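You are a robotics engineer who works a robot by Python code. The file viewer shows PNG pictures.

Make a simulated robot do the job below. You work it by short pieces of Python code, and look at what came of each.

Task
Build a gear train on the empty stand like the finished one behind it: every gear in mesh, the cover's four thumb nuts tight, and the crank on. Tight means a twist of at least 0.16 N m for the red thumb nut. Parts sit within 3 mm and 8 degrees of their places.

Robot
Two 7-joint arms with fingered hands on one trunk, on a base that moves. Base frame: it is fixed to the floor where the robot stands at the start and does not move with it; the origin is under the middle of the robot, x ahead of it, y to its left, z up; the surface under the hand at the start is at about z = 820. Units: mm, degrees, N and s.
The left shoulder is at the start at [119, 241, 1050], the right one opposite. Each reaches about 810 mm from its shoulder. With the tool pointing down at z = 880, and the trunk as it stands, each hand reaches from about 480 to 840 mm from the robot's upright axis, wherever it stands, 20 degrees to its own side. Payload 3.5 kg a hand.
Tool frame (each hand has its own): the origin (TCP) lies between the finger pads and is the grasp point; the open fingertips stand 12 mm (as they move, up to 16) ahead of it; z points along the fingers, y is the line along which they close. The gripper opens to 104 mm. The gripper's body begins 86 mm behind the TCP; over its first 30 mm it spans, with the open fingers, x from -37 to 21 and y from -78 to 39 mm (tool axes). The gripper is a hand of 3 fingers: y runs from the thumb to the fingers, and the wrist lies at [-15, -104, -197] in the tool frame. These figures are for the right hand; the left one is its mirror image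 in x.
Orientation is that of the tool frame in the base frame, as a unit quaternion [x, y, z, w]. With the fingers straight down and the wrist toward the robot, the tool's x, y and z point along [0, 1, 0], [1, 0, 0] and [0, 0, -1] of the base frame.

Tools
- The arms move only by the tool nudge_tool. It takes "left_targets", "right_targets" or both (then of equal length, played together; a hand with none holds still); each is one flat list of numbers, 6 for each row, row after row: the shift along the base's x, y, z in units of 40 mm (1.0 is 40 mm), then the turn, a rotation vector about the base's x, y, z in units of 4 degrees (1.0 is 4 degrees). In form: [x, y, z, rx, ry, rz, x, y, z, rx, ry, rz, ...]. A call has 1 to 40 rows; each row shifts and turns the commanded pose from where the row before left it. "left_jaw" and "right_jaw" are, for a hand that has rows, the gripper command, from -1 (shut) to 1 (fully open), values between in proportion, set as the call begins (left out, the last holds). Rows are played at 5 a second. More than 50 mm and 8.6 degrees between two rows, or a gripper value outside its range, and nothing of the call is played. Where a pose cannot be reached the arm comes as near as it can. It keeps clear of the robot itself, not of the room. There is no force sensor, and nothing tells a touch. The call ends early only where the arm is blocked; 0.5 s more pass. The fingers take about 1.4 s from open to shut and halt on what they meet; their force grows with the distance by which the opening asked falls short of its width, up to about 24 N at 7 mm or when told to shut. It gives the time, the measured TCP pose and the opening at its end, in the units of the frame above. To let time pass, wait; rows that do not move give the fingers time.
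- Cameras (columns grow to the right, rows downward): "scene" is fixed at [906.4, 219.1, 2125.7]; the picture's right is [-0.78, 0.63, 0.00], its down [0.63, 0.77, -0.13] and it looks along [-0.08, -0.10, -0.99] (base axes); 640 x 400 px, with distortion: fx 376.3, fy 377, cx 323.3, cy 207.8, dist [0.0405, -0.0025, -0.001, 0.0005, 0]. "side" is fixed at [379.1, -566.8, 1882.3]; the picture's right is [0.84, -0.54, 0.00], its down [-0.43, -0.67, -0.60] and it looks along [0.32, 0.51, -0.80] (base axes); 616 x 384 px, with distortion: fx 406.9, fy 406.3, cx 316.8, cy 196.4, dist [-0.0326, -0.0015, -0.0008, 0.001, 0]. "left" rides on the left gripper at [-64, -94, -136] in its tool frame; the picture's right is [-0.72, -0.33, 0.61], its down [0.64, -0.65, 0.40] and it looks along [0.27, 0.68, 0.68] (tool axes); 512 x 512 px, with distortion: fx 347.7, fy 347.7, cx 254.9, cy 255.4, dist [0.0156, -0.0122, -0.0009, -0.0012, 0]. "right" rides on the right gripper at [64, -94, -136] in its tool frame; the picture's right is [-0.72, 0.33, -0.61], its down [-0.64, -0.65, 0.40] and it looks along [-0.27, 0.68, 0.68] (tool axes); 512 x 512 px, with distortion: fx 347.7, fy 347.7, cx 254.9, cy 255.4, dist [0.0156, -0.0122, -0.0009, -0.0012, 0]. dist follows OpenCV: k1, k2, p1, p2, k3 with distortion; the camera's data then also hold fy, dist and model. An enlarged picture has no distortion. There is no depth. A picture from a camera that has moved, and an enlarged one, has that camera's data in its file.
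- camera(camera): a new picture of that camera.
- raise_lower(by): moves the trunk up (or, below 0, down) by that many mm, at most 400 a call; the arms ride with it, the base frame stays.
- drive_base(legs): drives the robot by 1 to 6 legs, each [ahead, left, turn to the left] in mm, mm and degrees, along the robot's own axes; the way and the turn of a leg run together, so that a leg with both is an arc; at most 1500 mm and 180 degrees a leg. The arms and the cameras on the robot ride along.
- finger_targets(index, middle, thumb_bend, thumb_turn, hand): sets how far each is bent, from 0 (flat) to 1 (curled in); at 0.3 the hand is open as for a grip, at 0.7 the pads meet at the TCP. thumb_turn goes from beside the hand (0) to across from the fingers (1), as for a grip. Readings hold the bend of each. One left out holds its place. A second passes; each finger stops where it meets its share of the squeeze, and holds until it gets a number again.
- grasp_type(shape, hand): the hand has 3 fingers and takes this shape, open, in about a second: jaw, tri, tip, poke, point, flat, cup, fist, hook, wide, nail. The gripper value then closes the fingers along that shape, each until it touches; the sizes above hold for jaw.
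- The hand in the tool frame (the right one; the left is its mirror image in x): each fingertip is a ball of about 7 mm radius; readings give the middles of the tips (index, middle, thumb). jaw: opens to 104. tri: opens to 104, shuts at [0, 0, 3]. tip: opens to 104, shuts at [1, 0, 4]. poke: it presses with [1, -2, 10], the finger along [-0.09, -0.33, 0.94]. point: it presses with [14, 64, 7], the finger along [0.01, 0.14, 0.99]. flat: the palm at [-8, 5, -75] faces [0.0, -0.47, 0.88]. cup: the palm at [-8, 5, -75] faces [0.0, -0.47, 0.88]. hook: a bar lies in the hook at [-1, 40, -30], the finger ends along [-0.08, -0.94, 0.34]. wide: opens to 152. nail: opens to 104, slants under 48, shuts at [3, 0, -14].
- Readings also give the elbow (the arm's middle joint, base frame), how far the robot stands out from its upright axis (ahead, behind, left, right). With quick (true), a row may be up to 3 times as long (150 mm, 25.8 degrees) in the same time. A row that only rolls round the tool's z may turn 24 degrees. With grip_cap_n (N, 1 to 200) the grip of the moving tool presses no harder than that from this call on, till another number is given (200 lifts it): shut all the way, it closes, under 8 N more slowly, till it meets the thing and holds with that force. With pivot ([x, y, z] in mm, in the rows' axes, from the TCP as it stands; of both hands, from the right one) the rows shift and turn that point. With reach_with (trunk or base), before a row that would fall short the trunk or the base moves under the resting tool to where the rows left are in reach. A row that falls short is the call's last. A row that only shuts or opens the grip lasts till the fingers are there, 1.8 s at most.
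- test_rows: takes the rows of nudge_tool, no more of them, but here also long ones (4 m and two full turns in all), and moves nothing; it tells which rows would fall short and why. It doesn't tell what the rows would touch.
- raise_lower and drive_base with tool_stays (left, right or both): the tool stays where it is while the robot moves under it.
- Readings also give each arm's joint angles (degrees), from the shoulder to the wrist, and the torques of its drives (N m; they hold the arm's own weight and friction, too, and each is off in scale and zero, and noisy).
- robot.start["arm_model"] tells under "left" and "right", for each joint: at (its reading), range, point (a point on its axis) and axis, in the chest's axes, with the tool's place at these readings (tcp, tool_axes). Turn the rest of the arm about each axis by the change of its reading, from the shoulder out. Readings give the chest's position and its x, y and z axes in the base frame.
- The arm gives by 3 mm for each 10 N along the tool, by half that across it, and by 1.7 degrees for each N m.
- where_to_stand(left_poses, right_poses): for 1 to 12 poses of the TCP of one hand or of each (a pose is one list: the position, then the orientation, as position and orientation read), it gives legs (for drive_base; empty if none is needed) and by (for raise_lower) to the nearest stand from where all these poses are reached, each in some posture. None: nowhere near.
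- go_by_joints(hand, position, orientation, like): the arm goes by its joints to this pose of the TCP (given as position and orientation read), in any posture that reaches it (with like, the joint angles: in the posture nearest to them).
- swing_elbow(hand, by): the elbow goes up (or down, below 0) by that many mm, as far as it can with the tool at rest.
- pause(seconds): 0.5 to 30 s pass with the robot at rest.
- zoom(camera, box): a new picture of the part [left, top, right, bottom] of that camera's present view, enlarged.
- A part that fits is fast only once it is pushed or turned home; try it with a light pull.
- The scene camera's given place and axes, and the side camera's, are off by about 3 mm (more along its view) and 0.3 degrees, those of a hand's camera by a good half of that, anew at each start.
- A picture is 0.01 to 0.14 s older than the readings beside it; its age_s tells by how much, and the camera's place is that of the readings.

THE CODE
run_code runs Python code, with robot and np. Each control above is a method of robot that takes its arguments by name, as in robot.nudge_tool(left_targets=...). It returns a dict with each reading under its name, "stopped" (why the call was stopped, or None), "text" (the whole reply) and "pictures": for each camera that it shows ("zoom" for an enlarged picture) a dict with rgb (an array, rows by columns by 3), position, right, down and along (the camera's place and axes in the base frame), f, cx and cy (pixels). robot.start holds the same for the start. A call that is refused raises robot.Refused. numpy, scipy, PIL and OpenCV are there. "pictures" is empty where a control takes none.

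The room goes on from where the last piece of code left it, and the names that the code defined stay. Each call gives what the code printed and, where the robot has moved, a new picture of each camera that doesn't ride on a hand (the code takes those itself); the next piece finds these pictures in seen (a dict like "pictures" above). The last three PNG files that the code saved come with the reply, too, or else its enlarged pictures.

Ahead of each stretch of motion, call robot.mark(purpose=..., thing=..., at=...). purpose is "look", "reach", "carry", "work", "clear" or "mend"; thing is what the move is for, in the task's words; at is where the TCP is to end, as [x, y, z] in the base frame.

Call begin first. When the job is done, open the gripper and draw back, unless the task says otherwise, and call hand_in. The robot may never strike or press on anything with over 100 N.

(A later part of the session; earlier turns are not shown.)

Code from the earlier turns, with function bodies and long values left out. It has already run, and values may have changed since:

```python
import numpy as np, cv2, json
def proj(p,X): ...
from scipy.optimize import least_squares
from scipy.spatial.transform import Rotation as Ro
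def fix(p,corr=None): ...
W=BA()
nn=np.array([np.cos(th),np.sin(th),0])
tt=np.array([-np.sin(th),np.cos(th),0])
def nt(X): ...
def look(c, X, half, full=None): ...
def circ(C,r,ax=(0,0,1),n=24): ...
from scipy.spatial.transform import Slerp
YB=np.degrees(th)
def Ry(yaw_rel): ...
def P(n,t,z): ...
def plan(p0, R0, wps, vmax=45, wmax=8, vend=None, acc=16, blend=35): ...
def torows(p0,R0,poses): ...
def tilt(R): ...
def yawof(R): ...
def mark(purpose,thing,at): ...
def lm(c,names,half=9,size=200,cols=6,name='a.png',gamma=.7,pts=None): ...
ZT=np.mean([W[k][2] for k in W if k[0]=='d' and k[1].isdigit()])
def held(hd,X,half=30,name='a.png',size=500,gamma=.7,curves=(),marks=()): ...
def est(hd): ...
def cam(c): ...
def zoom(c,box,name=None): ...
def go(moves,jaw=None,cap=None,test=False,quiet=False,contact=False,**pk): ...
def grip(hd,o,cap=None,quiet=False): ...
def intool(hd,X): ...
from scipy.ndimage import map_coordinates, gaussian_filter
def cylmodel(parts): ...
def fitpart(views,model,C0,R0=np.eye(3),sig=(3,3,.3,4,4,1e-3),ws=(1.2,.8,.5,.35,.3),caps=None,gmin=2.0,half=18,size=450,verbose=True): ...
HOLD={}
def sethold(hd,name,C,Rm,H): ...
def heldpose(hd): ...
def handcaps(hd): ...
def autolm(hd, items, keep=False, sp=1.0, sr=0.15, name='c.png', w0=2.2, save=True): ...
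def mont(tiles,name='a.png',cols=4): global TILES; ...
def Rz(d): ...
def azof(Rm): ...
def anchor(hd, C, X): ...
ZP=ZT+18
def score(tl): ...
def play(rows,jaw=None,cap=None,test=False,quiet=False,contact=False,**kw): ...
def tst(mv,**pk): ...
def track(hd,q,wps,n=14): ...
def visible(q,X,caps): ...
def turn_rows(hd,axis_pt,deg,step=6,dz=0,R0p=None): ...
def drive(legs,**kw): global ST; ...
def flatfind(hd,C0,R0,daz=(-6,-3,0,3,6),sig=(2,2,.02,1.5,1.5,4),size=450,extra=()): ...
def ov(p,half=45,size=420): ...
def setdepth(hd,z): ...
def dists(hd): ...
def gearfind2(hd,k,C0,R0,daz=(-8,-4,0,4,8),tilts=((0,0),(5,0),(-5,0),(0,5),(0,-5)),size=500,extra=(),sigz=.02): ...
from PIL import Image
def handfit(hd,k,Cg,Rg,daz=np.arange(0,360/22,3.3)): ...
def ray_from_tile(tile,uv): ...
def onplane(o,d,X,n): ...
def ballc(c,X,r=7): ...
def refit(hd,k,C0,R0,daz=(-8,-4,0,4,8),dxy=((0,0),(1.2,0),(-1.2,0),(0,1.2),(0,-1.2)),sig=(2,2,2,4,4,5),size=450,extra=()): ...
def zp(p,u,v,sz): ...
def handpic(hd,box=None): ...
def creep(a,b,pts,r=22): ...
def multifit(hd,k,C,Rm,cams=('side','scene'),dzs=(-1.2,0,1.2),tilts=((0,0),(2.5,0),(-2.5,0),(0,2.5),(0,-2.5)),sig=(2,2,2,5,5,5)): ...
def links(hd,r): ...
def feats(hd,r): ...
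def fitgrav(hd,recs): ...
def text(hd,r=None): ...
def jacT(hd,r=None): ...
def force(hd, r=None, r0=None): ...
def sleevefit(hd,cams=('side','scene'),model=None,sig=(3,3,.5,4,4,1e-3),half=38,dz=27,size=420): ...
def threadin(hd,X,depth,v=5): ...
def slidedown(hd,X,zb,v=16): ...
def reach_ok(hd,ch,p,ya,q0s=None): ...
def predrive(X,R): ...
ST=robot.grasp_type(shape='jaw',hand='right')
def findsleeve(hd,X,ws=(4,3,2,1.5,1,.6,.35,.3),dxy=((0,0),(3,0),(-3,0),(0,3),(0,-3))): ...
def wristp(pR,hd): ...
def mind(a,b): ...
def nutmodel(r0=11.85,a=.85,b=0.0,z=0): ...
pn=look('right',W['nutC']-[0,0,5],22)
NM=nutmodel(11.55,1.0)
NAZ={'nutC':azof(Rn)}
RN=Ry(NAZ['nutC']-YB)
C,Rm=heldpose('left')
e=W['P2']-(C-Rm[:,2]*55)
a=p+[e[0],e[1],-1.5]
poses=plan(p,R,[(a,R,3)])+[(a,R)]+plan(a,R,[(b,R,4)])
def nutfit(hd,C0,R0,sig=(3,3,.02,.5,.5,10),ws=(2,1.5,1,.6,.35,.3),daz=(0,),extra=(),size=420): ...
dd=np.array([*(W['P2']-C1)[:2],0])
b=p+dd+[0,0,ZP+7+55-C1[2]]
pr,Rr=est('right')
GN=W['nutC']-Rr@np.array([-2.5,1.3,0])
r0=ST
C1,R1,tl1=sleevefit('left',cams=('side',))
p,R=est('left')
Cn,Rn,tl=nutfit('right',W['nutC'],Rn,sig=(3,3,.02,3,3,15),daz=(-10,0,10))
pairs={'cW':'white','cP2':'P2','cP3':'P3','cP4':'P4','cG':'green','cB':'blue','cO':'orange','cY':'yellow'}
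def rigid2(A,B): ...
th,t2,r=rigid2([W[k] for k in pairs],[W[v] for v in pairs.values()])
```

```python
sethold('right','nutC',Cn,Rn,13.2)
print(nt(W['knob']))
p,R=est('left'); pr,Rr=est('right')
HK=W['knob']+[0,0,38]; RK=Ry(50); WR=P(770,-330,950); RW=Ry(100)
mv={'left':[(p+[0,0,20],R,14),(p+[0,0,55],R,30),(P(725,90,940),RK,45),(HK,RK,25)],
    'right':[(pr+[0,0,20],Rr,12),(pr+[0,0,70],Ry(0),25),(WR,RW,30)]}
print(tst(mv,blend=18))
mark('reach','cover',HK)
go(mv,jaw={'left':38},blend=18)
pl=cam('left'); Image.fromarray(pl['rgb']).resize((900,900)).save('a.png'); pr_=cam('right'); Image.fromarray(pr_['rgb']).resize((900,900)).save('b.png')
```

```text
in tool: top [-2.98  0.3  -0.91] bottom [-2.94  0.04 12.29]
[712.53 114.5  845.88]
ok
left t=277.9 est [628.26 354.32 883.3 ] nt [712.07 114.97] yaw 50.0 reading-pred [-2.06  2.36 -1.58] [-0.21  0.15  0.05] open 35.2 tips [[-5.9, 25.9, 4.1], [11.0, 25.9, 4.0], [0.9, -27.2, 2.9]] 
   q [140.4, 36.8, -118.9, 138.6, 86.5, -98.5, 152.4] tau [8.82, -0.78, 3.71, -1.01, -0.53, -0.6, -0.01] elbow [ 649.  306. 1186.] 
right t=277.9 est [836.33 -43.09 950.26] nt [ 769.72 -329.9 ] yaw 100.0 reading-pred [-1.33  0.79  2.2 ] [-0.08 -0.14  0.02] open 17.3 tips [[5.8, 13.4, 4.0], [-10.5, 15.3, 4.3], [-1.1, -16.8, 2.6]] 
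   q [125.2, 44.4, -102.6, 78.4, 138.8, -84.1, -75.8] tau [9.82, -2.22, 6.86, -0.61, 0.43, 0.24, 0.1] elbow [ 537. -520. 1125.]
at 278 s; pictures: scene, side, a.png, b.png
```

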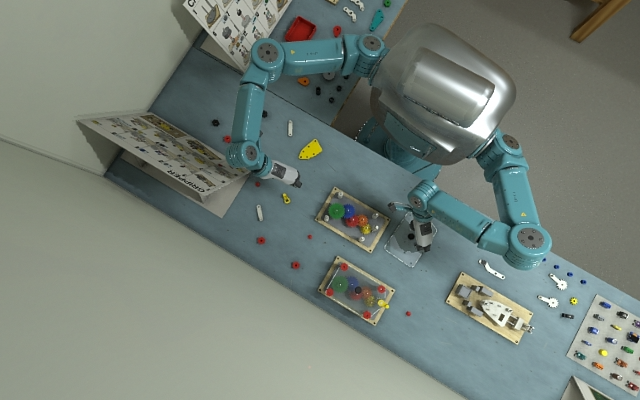

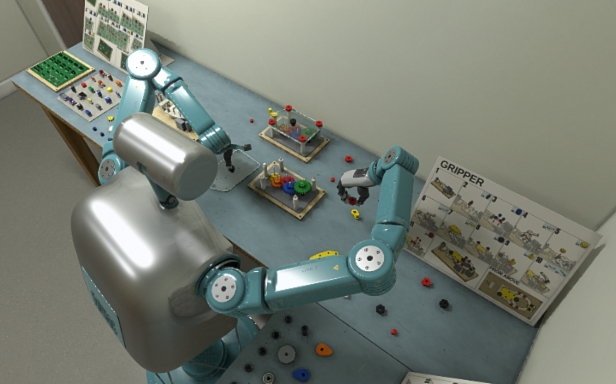

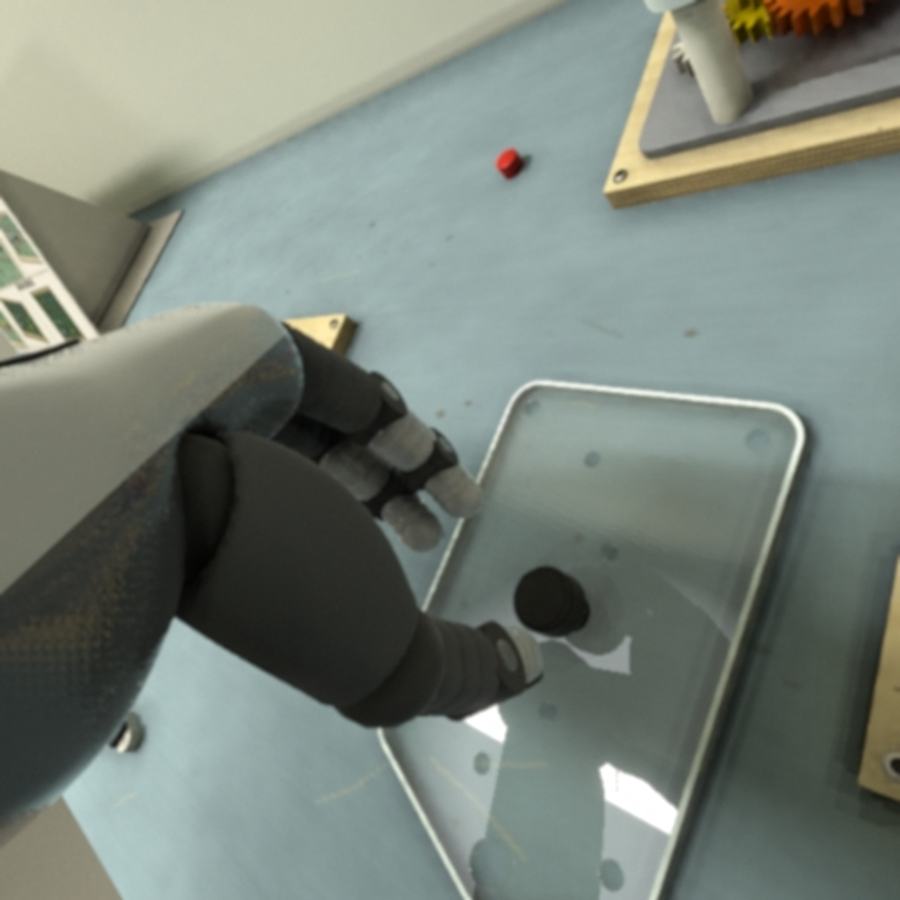

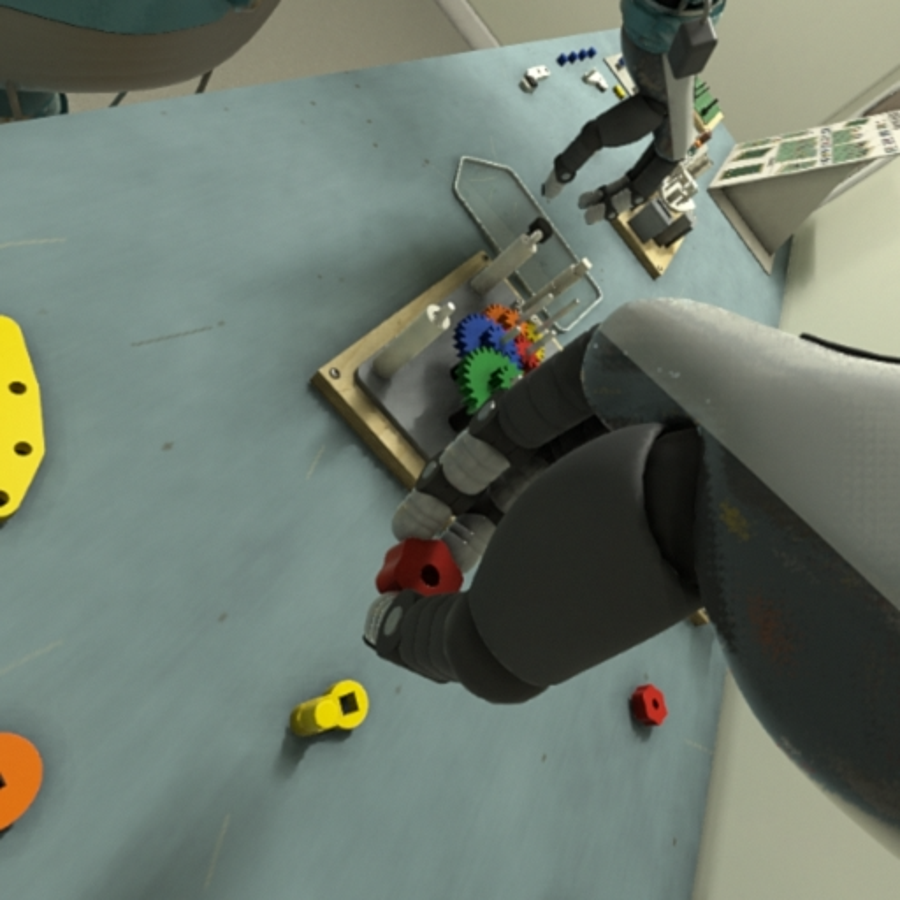

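```python
TH=5.7
# cover frame: origin at the middle of the four post holes on its top face, x along n and y along t when it is placed
O=np.mean([W[k] for k in ('P1','P2','P3','P4')],0); ax=(W['P2']+W['P4']-W['P1']-W['P3']); ay=(W['P3']+W['P4']-W['P1']-W['P2']); a0=(np.degrees(np.arctan2(ax[1],ax[0]))*92+(np.degrees(np.arctan2(ay[1],ay[0]))-90)*136)/228
RC1=Rz(a0); CC1=np.array([O[0],O[1],ZP+55+TH]); HO={k:np.array([*(RC1.T@(W[k]-CC1))[:2],0]) for k in ('P1','P2','P3','P4','green','blue','red','orange','yellow','white')}; print(a0,HO)
Q=Rz(-th); RC0=Q@RC1; CC0=Q@np.array([*(CC1[:2]-t2),0]); CC0[2]=ZT+TH
print('knob in cover',RC0.T@(W['knob']-CC0))
def rect(p,C,Rm,z=0,s=6,ex=(-70,70,-95,115),gamma=.8):
    q=fix(p); xs=np.arange(ex[0],ex[1],1/s); ys=np.arange(ex[2],ex[3],1/s); GX,GY=np.meshgrid(xs,ys,indexing='ij'); GX=GX[::-1]; GY=GY[:,::-1]
    X=np.stack([GX,GY,0*GX+z],-1).reshape(-1,3)@Rm.T+C; uv=proj(q,X).reshape(*GX.shape,2).astype(np.float32)
    im=cv2.remap(p['rgb'],uv[...,0],uv[...,1],cv2.INTER_CUBIC); im=(255*(im/255.)**gamma).astype(np.uint8)
    return np.ascontiguousarray(im),(lambda x,y:((ys[-1]-y)*s,(xs[-1]-x)*s))
d=autolm('left',{'m1':1.6,'m3':1.6,'s4':1.6,'s3':1.6},sr=.1)
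pz=zoom('left',[190,190,512,512])
im,f=rect(pz,CC0,RC0)
for k,v in HO.items():
    u,w=f(v[0],v[1]); cv2.circle(im,(int(u*8),int(w*8)),int((6.5 if k=='white' else 3.5 if k[0]=='P' else 3)*6*8),(255,0,255),1,cv2.LINE_AA,3)
Image.fromarray(im).save('a.png')
```

```text
20.168743386979973 {'P1': array([-46.  , -68.02,   0.  ]), 'P2': array([ 45.98, -68.  ,   0.  ]), 'P3': array([-45.95,  67.99,   0.  ]), 'P4': array([45.97, 68.02,  0.  ]), 'green': array([  8.74, -50.7 ,   0.  ]), 'blue': array([-11.29, -18.87,   0.  ]), 'red': array([ 7.12, 10.55,  0.  ]), 'orange': array([-10.26,  38.06,   0.  ]), 'yellow': array([ 5.93, 63.81,  0.  ]), 'white': array([-8.96, 88.08,  0.  ])}
knob in cover [-6.17  5.08 20.85]
pnp left shift [-1.55 -0.24 -1.47 -0.02  0.05  0.01] sd [0.61 0.81 0.77 0.1  0.1  0.1 ] res mm 0.02 -> p [626.71 354.09 881.83] yaw 50.03 tilt 0.13
at 278 s; pictures: c.png, a.png
```

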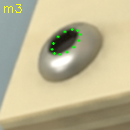

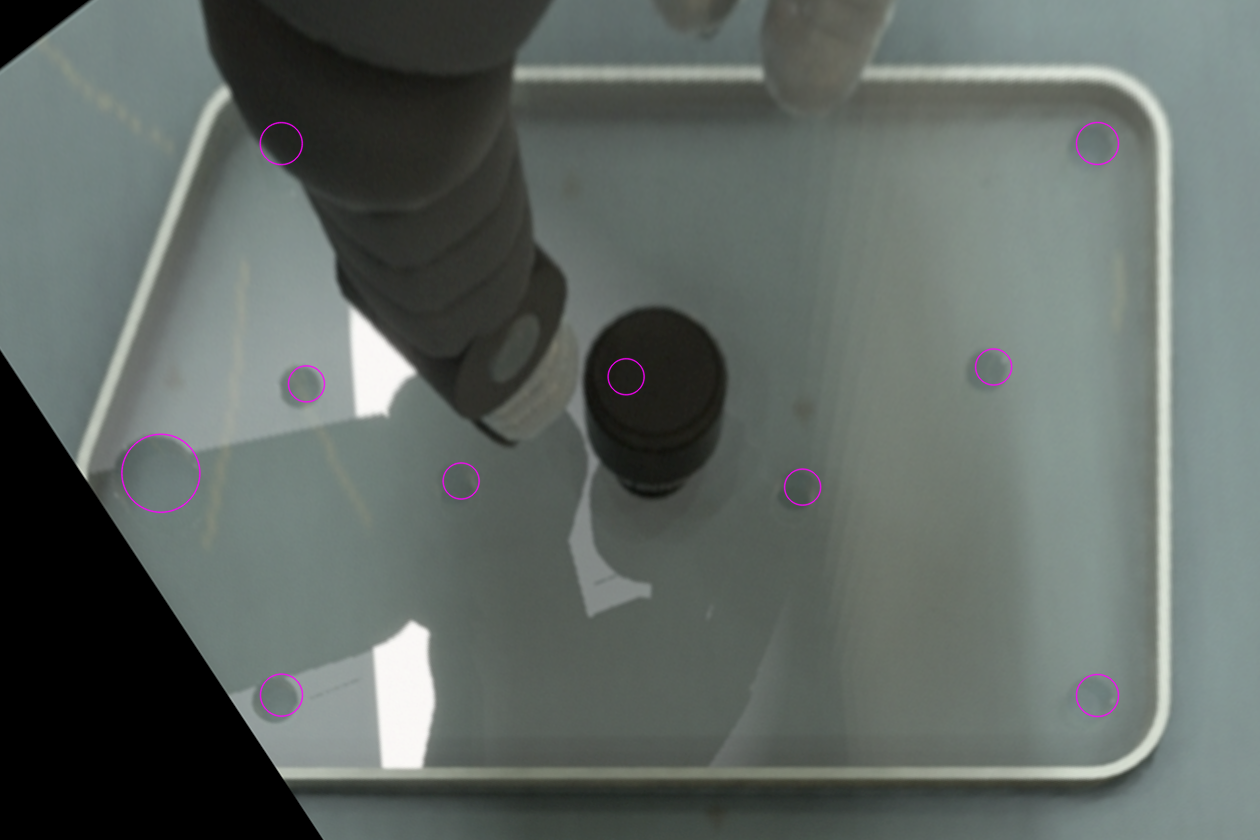

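```python
def circpts(c,r,n=24,z=0):
    t=np.linspace(0,2*np.pi,n,endpoint=False); return ('p',np.stack([c[0]+r*np.cos(t),c[1]+r*np.sin(t),0*t+z],1),np.stack([-np.sin(t),np.cos(t),0*t],1))
def linepts(a,b,step=3,z=0):
    a=np.array([*a,z],float);b=np.array([*b,z],float); n=int(np.linalg.norm(b-a)/step)+2; return ('p',np.linspace(a,b,n),np.tile((b-a)/np.linalg.norm(b-a),(n,1)))
tl=[]
Cc=cam('left')
for k in ('P1','P2','P3','green','blue','orange','yellow','white'):
    X=CC0+RC0@HO[k]; p_=look('left',X,10,Cc); im,f=rect(p_,CC0,RC0,s=15,ex=(HO[k][0]-10,HO[k][0]+10,HO[k][1]-10,HO[k][1]+10),gamma=1)
    g=im.astype(float); g=np.clip((g-np.median(g))*3.5+128,0,255).astype(np.uint8)
    u,w=f(*HO[k][:2]); cv2.circle(g,(int(u*8),int(w*8)),int((6.5 if k=='white' else 3.5 if k[0]=='P' else 3)*15*8),(255,0,255),1,cv2.LINE_AA,3); cv2.putText(g,k,(3,14),0,.5,(255,255,0),1); tl.append(g[:300,:300])
Image.fromarray(np.vstack([np.hstack(tl[:4]),np.hstack(tl[4:])])).save('a.png')
ts=[held('left',W['knob']-[0,0,10],24,size=450,gamma=.45),held('right',W['mKnob']-[0,0,10],24,size=450,gamma=.45),held('side',W['mKnob']-[0,0,10],24,size=450,gamma=.45)]
mont(ts,'b.png',3)
```

```text
at 278 s; pictures: a.png, b.png
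```

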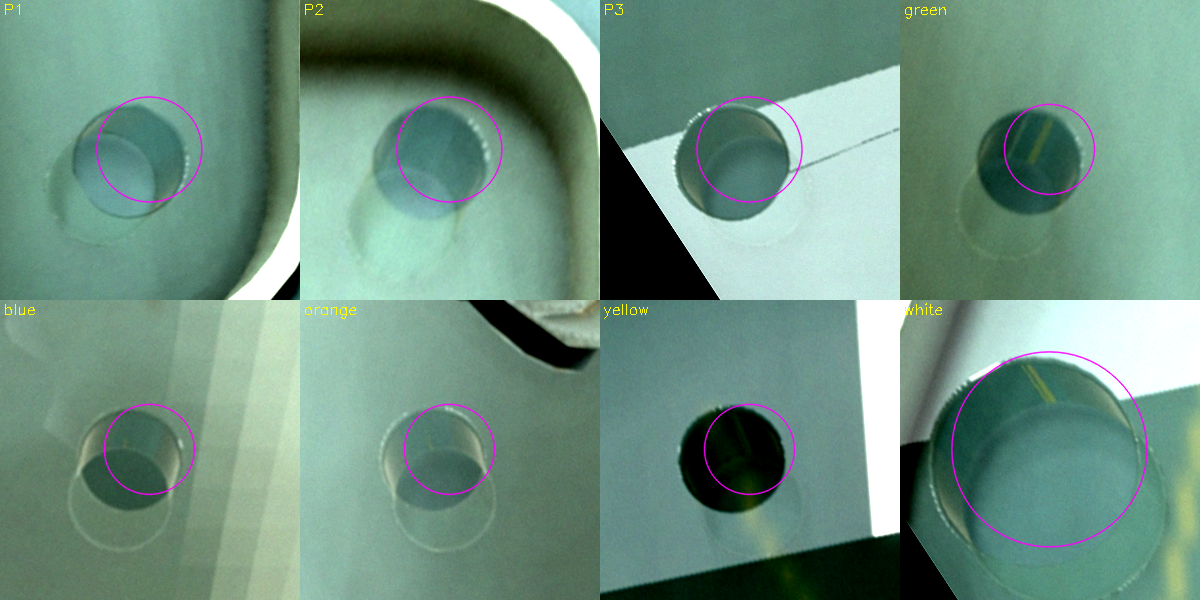

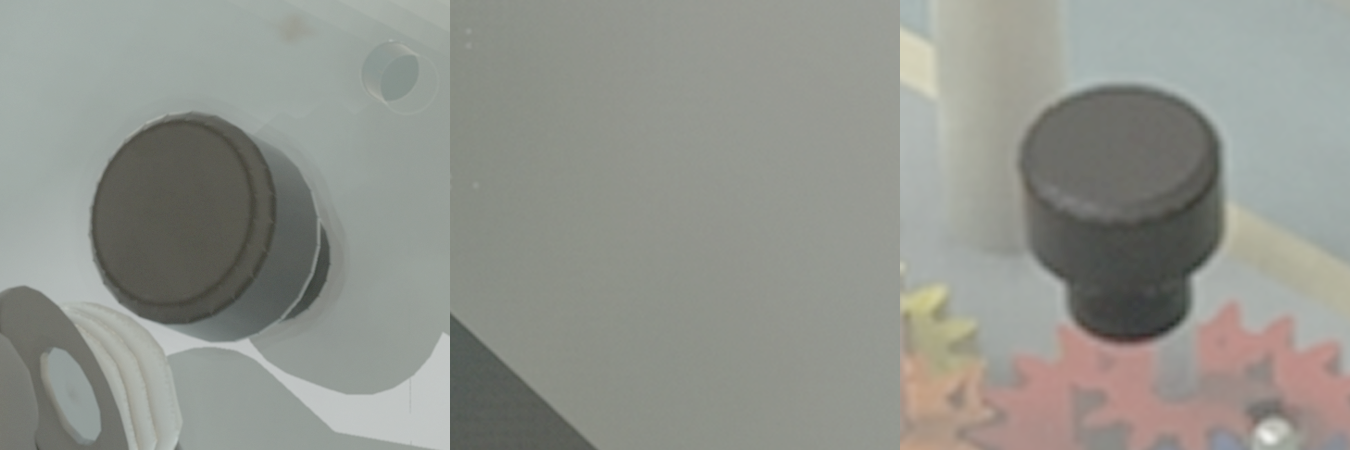

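```python
HR={k:(7.0 if k=='white' else 3.75 if k[0]=='P' else 3.45) for k in HO}
pk={'P1':(130,161),'P2':(430,163),'P3':(733,163),'green':(1029,162),'blue':(130,461),'orange':(433,460),'yellow':(732,460),'white':(1034,461)}
A_=[];B_=[]
for i,(k,(u,v)) in enumerate(pk.items()):
    u-=300*(i%4); v-=300*(i//4); A_.append(HO[k]); B_.append(HO[k]+np.array([(149-v)/15,(149-u)/15,0]))
th2,t3,r=rigid2(A_,B_); print(th2,t3,r.round(2))
CCs=CC0+RC0@np.array([*t3,0]); RCs=RC0@Rz(th2)
prof={}
def profile(x0,y0,dirn):
    X=CCs+RCs@np.array([x0,y0,0]); p_=look('left',X,12,Cc); s=np.arange(-8,8,.05); Xs=X+np.outer(s,RCs@np.array([*dirn,0])); uv=proj(fix(p_),Xs); g=map_coordinates(p_['rgb'].mean(2),[uv[:,1],uv[:,0]],order=1); gr=np.gradient(cv2.GaussianBlur(g[:,None],(0,0),2)[:,0]); 
    return round(float(s[gr.argmax()]),2),round(float(s[gr.argmin()]),2)
for x0,y0,dn in ((58,-55,(1,0)),(58,-40,(1,0)),(58,5,(1,0)),(-58,-55,(-1,0)),(-58,-10,(-1,0)),(-58,30,(-1,0)),(-58,60,(-1,0)),(-30,-80,(0,-1)),(0,-80,(0,-1)),(35,-80,(0,-1)),(35,85,(0,1)),(15,92,(0,1)),(0,98,(0,1))): print((x0,y0),dn,profile(x0,y0,dn))
ps=look('scene',CC1+(W['mN1']-W['P1'])*[1,1,0],120); Cm=np.mean([W['mN%d'%i] for i in (1,2,3,4)],0); Cm[2]=CC1[2]
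ps=look('scene',Cm,125); im,f=rect(ps,Cm,RC1,s=5); Image.fromarray(im).save('a.png')
```

```text
-0.0059306168852372165 [-0.83  1.17] [[-0.03 -0.09]
 [ 0.1  -0.1 ]
 [ 0.11  0.11]
 [ 0.04 -0.16]
 [-0.03 -0.09]
 [-0.09  0.11]
 [-0.09  0.04]
 [-0.02  0.18]]
(58, -55) (1, 0) (-0.5, 1.25)
(58, -40) (1, 0) (-0.55, 1.25)
(58, 5) (1, 0) (-0.6, 1.2)
(-58, -55) (-1, 0) (-0.75, 1.0)
(-58, -10) (-1, 0) (-0.65, 1.05)
(-58, 30) (-1, 0) (-0.7, 1.05)
(-58, 60) (-1, 0) (-0.65, 1.05)
(-30, -80) (0, -1) (-0.7, 1.05)
(0, -80) (0, -1) (-0.7, 1.1)
(35, -80) (0, -1) (-0.7, 1.05)
(35, 85) (0, 1) (-0.85, 1.0)
(15, 92) (0, 1) (-0.6, 1.25)
(0, 98) (0, 1) (-1.15, 7.0)
at 278 s; pictures: a.png
```

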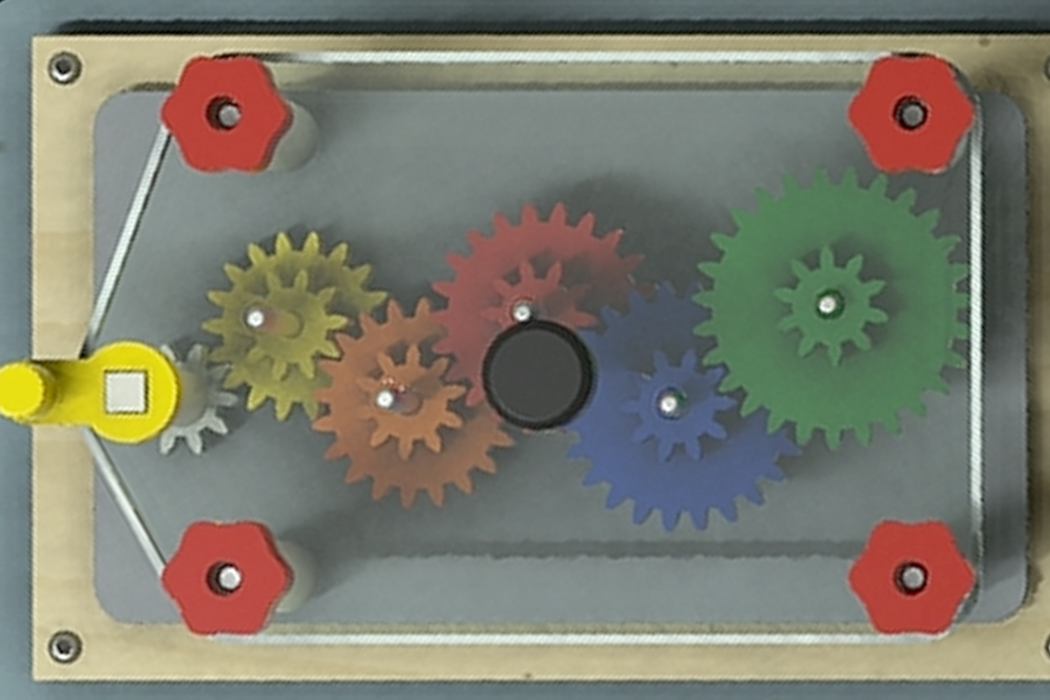

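```python
rim=[]
for w_ in (57.4,59.15):
    rim+=[linepts((w_,-68),(w_,66)),linepts((-w_,-68),(-w_,66)),linepts((-46,-w_-21.9),(46,-w_-21.9))]
rim+=[linepts((45,80.5),(3,95.75)),linepts((45,82.35),(3,97.6))]
CMH=[circpts(HO[k],HR[k],n=int(HR[k]*6)) for k in HO]
CM=cylmodel(rim+CMH); CMR=cylmodel(rim)
KM=cylmodel([('c',0,9.6),('c',-1.4,11,'near'),('s',-2,-10,11),('c',-11,11,'near')])
Kseen=CCs+RCs@np.array([-6.17,5.08,20.85])
Ck,Rk,tl=fitpart([look('left',Kseen-[0,0,5],22)],KM,Kseen,sig=(2,2,.02,.2,.2,1e-3),ws=(1,.6,.35,.3),half=20,gmin=.5); print(RCs.T@(Ck-CCs))
anchor('left',CCs,CC0)
KN=RCs.T@(Ck-CCs); K0=CC0+RC0@KN
R=Ry(50); GK=K0-R@np.array([2.6,.6,0])-[0,0,2.3]
mark('reach','cover',GK)
go({'left':[(GK+[0,0,18],R,14),(GK,R,7)]},blend=5)
Ck,Rk,tl2=fitpart([look('left',K0-[0,0,5],22)],KM,K0,sig=(2,2,.02,.2,.2,1e-3),ws=(2,1.5,1,.6,.35,.3),half=20,gmin=.5); print('in tool',intool('left',Ck))
mont(tl+tl2,'a.png',2)
```

```text
fit C [627.74 353.81 845.88] shift [-0.21  0.88  0.  ] rot [0.02 0.01 0.  ] axis [ 0. -0.  1.] sd [0.07 0.08 0.02 0.23 0.2  0.  ] inliers [(98, 165, 0.075)]
[-5.26  5.04 20.85]
anchor left [0.9  1.12 0.  ]
left t=279.3 est [630.87 353.42 843.62] nt [714.2  113.22] yaw 50.0 reading-pred [0.01 0.01 1.52] [-0.21  0.15  0.05] open 35.2 tips [[-5.9, 25.9, 4.1], [11.0, 25.9, 4.0], [0.9, -27.2, 2.9]] 
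   q [134.6, 34.5, -122.0, 138.0, 80.3, -96.8, 156.2] tau [9.24, -0.96, 3.6, -0.2, -0.58, -0.71, 0.06] elbow [ 668.  295. 1164.] 
fit C [628.23 354.89 845.88] shift [-0.42 -0.04 -0.  ] rot [ 1.11 -0.   -0.  ] axis [-0.   -0.02  1.  ] sd [0.08 0.08 0.02 0.71 0.2  0.  ] inliers [(116, 165, 0.089)]
in tool [ 2.98  0.49 -2.26]
at 279 s; pictures: scene, side, a.png
```

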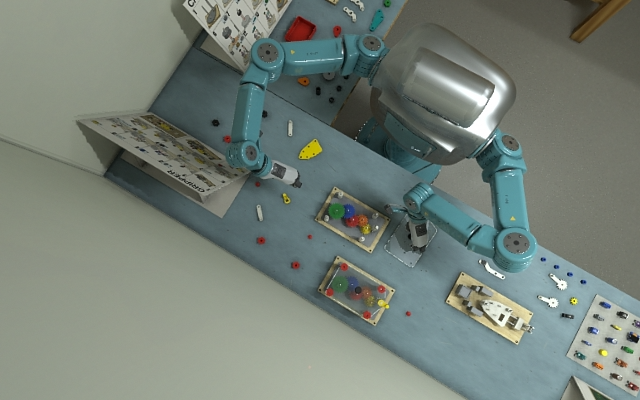

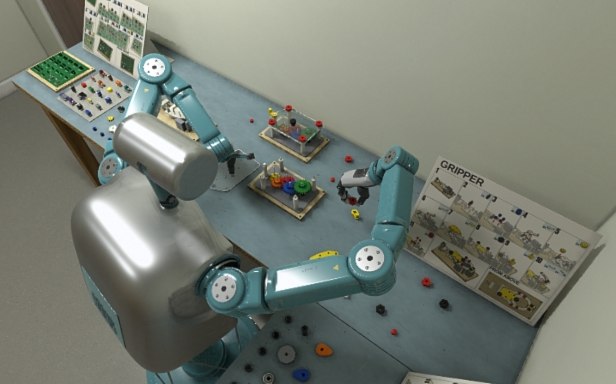

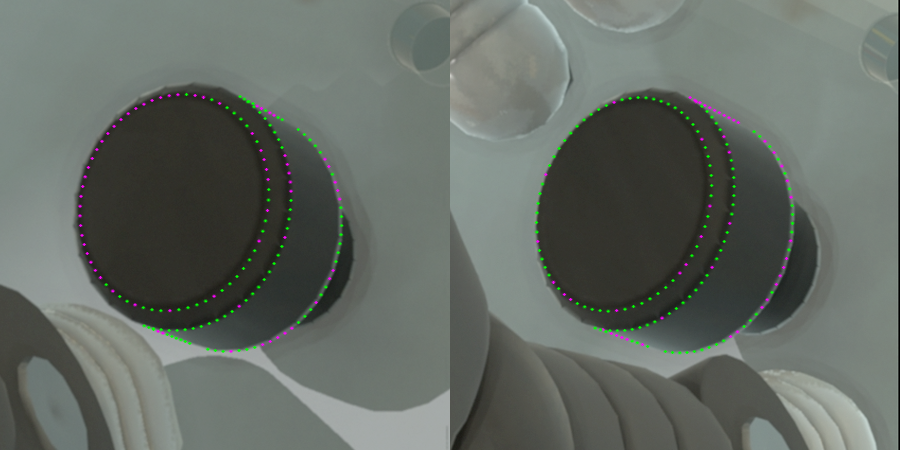

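```python
grip('left',8,16)
p,R=est('left'); HOLD['left']=dict(name='cover',c=R.T@(CC0-p),R=R.T@RC0,H=TH)
mark('carry','cover',p+[0,0,20]); go({'left':[(p+[0,0,20],R,7)]})
def coverfit(C0,R0,cams=('left','side','scene'),sig=(3,3,1,3,3,4),ws=(2,1.5,1,.6,.35,.3),model=None,size=640,extra=()):
    vs=[]
    for c in cams:
        if c in ('left','right'):
            q=fix(cam(c)); uv=proj(q,(CMR(C0,R0,q['position'])[0])); lo=np.clip(uv.min(0)-8,0,512); hi=np.clip(uv.max(0)+8,0,512); s=min(max(hi-lo),512); lo=np.clip((lo+hi)/2-s/2,0,512-s); vs.append(zoom(c,[*lo,*(lo+s)]))
        else: vs.append(look(c,C0,112))
    C,Rm,tl=fitpart(vs+list(extra),model or CMR,C0,R0,sig=sig,ws=ws,half=112,size=size,gmin=3); return C,Rm,tl
C,Rm,tl=coverfit(*heldpose('left')); mont(tl,'a.png',2); print('az',azof(Rm),azof(RC0))
```

```text
left t=280.6 est [630.84 353.37 843.65] nt [714.16 113.17] yaw 50.0 reading-pred [-0.07  0.18  1.38] [-0.07  0.12  0.05] open 14.7 tips [[-6.4, 15.1, 3.8], [13.0, 15.3, 4.4], [0.1, -13.6, 2.6]] 
   q [134.6, 34.5, -122.0, 138.0, 80.3, -96.8, 156.3] tau [9.52, -1.23, 3.86, -0.5, -0.5, -0.78, 0.03] elbow [ 668.  295. 1164.] 
left t=281.8 est [630.87 353.32 863.75] nt [714.17 113.12] yaw 50.0 reading-pred [0.86 0.43 2.45] [-0.07  0.11  0.04] open 14.7 tips [[-6.4, 15.1, 3.8], [11.5, 14.6, 4.0], [0.1, -13.6, 2.6]] 
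   q [139.7, 35.0, -120.4, 138.1, 85.2, -97.1, 153.9] tau [9.18, -0.81, 3.84, -0.54, -0.65, -0.85, 0.08] elbow [ 657.  298. 1182.] 
fit C [633.16 362.39 843.38] shift [ 1.08  1.06 -1.75] rot [-1.66 -0.1   0.43] axis [-0.    0.03  1.  ] sd [0.06 0.05 0.14 0.1  0.11 0.05] inliers [(67, 280, 0.114), (36, 280, 0.056), (211, 280, 0.069)]
az 106.3800054571334 105.93904487683417
at 282 s; pictures: scene, side, a.png
```

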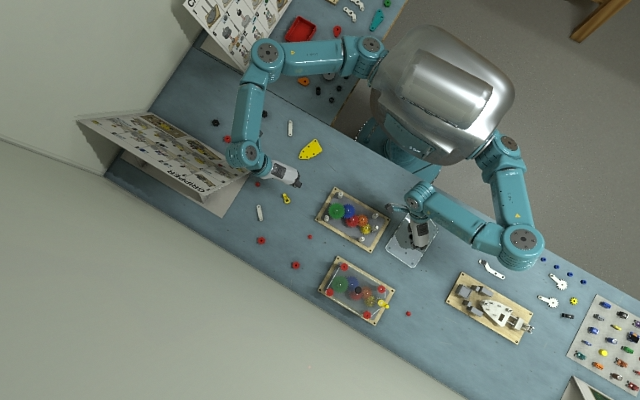

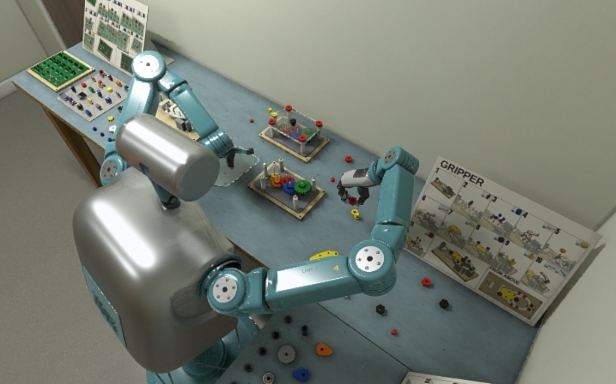

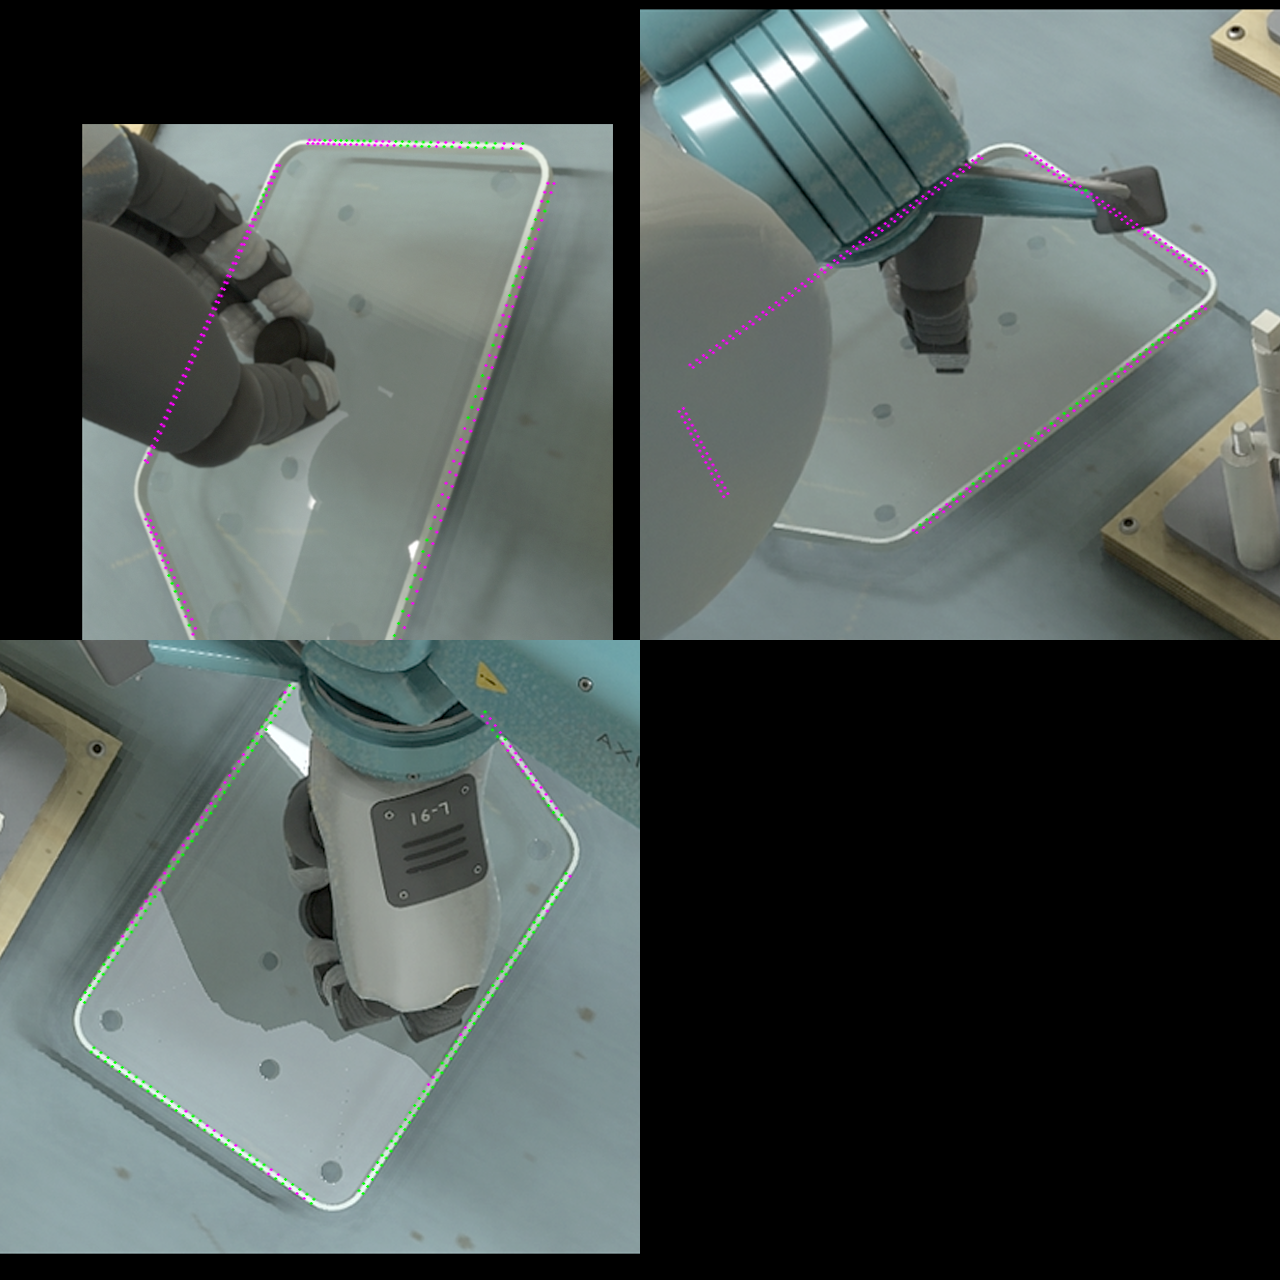

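```python
def holefit(hd,C0,R0,keys=None,w0=3.5,name='a.png',sig=(5,5,3,4,4,4),man=None):
    Cc=cam(hd); q0=fix(Cc); caps=handcaps('right')+handcaps('left'); ob=[]; s=12; Hf=10
    for k in keys or HO:
        X=C0+R0@HO[k]; uv=proj(q0,X)[0]
        if not (6<uv[0]<506 and 6<uv[1]<506) or visible(q0,circ(X,HR[k],n=8),caps).sum()<7: continue
        p_=look(hd,X,12,Cc); im,f=rect(p_,C0,R0,s=s,ex=(HO[k][0]-Hf,HO[k][0]+Hf,HO[k][1]-Hf,HO[k][1]+Hf),gamma=1)
        g=cv2.GaussianBlur(im.astype(np.float32),(0,0),1.2); gx=cv2.Sobel(g,-1,1,0)/8; gy=cv2.Sobel(g,-1,0,1)/8; u0,v0=f(*HO[k][:2])
        n=int(w0*s); dx,dy=np.meshgrid(np.arange(-n,n+1),np.arange(-n,n+1)); S=np.zeros(dx.shape)
        for t in np.linspace(0,2*np.pi,60,endpoint=False):
            c_,s_=np.cos(t),np.sin(t); yy=v0+dy+HR[k]*s*s_; xx=u0+dx+HR[k]*s*c_
            gg=sum(map_coordinates(gx[...,ch],[yy,xx],order=1)*c_+map_coordinates(gy[...,ch],[yy,xx],order=1)*s_ for ch in range(3))/3; S+=np.sqrt(np.minimum(np.abs(gg),2.5))
        j=np.unravel_index(S.argmax(),S.shape); du,dv=dx[j],dy[j]
        if man and k in man: du,dv=man[k]
        ob.append((k,p_,im,(u0+du,v0+dv),proj(fix(p_),C0+R0@(HO[k]+[-dv/s,-du/s,0]))[0]))
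    sig=np.array(sig,float)
    def T(x): return C0+x[:3],Ro.from_rotvec(np.radians(x[3:])).as_matrix()@R0
    def res(x):
        C,Rm=T(x); r=[]
        for k,p_,im,c_,uv in ob:
            q=fix(p_); X=C+Rm@HO[k]; r+=list((proj(q,X)[0]-uv)*np.linalg.norm(X-q['position'])/q['f']/.08)
        return np.concatenate([r,x/sig])
    so=least_squares(res,np.zeros(6),loss='soft_l1'); so=least_squares(res,so.x,loss='cauchy'); C,Rm=T(so.x); tl=[]
    for i,(k,p_,im,c_,uv) in enumerate(ob):
        g=np.clip((im.astype(float)-np.median(im,(0,1)))*3+128,0,255).astype(np.uint8)
        for t in np.linspace(0,2*np.pi,24,endpoint=False): cv2.circle(g,(int((c_[0]+HR[k]*s*np.cos(t))*8),int((c_[1]+HR[k]*s*np.sin(t))*8)),7,(255,0,255),-1,cv2.LINE_AA,3)
        cv2.putText(g,'%s %.2f'%(k,np.hypot(*so.fun[2*i:2*i+2])*.08),(3,14),0,.5,(255,255,0),1); tl.append(g[:240,:240])
    while len(tl)%5: tl.append(np.zeros((240,240,3),np.uint8))
    Image.fromarray(np.vstack([np.hstack(tl[i:i+5]) for i in range(0,len(tl),5)])).save(name)
    print('cover C',C,'shift',so.x,'sd',np.sqrt(np.diag(np.linalg.inv(so.jac.T@so.jac))),'axis',Rm[:,2].round(3),'az %.2f'%azof(Rm)); return C,Rm
C,Rm=holefit('left',C,Rm); C,Rm=holefit('left',C,Rm,w0=1.2)
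print('knob in tool',intool('left',C+Rm@KN))
```

```text
cover C [631.71 363.31 843.87] shift [-1.45  0.92  0.5  -0.2  -0.53 -0.1 ] sd [0.07 0.06 0.09 0.1  0.14 0.06] axis [-0.01  0.03  1.  ] az 106.26
cover C [631.73 363.32 843.86] shift [ 0.02  0.01 -0.02 -0.01  0.05  0.01] sd [0.06 0.08 0.1  0.1  0.13 0.07] axis [-0.01  0.03  1.  ] az 106.28
knob in tool [ 3.98  3.05 -1.12]
at 282 s; pictures: a.png
```

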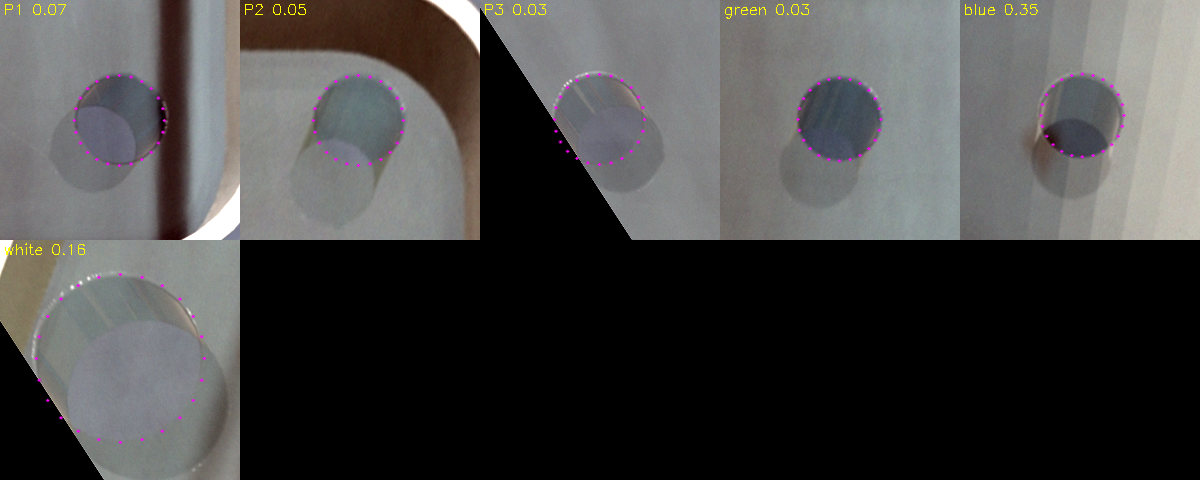

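```python
sethold('left','cover',C,Rm,TH)
def hand_for(hd,Cw,Rw):
    R=Rw@HOLD[hd]['R'].T; return np.array(Cw)-R@HOLD[hd]['c'],R
A,RA=hand_for('left',[CC1[0],CC1[1],913.5+TH],RC1); p,R=est('left'); print(yawof(RA),tilt(RA),nt(A))
Rmid=Slerp([0,1],Ro.from_matrix([R,RA]))(.12).as_matrix()
mv={'left':[(p+[0,0,45],R,20),(np.array([p[0],p[1],A[2]+16])-tt*12,Rmid,25),(A+[0,0,12],RA,25),(A,RA,8)]}
print(tst(mv,vmax=30,blend=12))
ps_=plan(p,R,mv['left'],vmax=30,blend=12,wmax=7)
for pp_,RR_ in ps_[::2]:
    X=CMR(pp_+RR_@HOLD['left']['c'],RR_@HOLD['left']['R'],np.zeros(3))[0]; print(nt(pp_).round(),'tmin %.0f nmax %.0f zmin %.0f'%((X@tt).min(),(X@nn).max(),X[:,2].min()-TH))
```

```text
in tool: top [ 2.56  9.72 19.89] bottom [ 2.45  9.57 25.59]
-36.110079728648145 1.933927984267499 [752.62 -91.15 938.77]
ok
[714. 113. 871.] tmin 59 nmax 802 zmin 844
[714. 112. 910.] tmin 57 nmax 803 zmin 882
[715.  99. 953.] tmin 32 nmax 811 zmin 925
[720.  70. 954.] tmin -6 nmax 821 zmin 927
[726.  41. 954.] tmin -42 nmax 827 zmin 926
[732.  12. 953.] tmin -76 nmax 831 zmin 926
[738. -17. 952.] tmin -109 nmax 833 zmin 926
[744. -46. 952.] tmin -138 nmax 831 zmin 926
[749. -75. 951.] tmin -163 nmax 826 zmin 926
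[753. -91. 945.] tmin -176 nmax 822 zmin 919
at 282 s; pictures: scene, side
```

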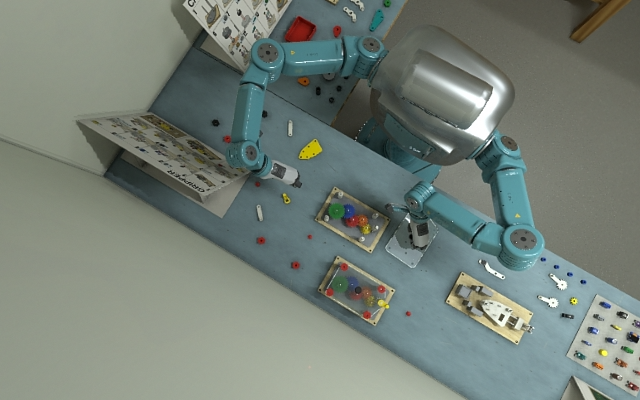

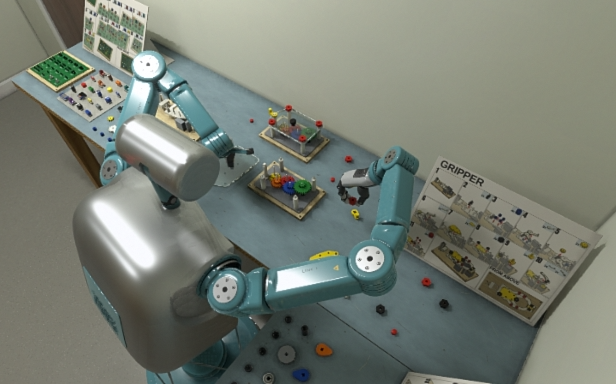

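```python
mark('carry','cover',A)
go(mv,vmax=30,blend=12,wmax=7)
C,Rm=holefit('left',*heldpose('left'),w0=4.5,name='b.png')
tl=lm('left',['P1','P2','P3','green','blue','orange','s1','s2','m1','m3','nutA','mN1','mN2','mN3','mN4'],half=6,size=240,cols=5)
```

```text
left t=286.2 est [737.57 175.03 938.87] nt [752.56 -91.07] yaw -36.1 reading-pred [0.05 1.42 1.23] [0.01 0.63 0.  ] open 13.4 tips [[-5.8, 14.0, 3.1], [11.5, 14.6, 4.0], [0.1, -13.6, 2.6]] 
   q [135.0, 28.1, -102.9, 120.9, 75.7, -63.3, 71.6] tau [10.57, -0.15, 5.25, -1.61, -0.99, 0.45, 0.08] elbow [ 675.  259. 1181.] 
cover C [748.17 175.21 919.14] shift [-0.    0.11 -0.12 -0.86 -0.54 -2.58] sd [0.05 0.05 0.07 0.11 0.09 0.06] axis [-0.01  0.01  1.  ] az 17.59
at 286 s; pictures: scene, side, b.png, a.png
```

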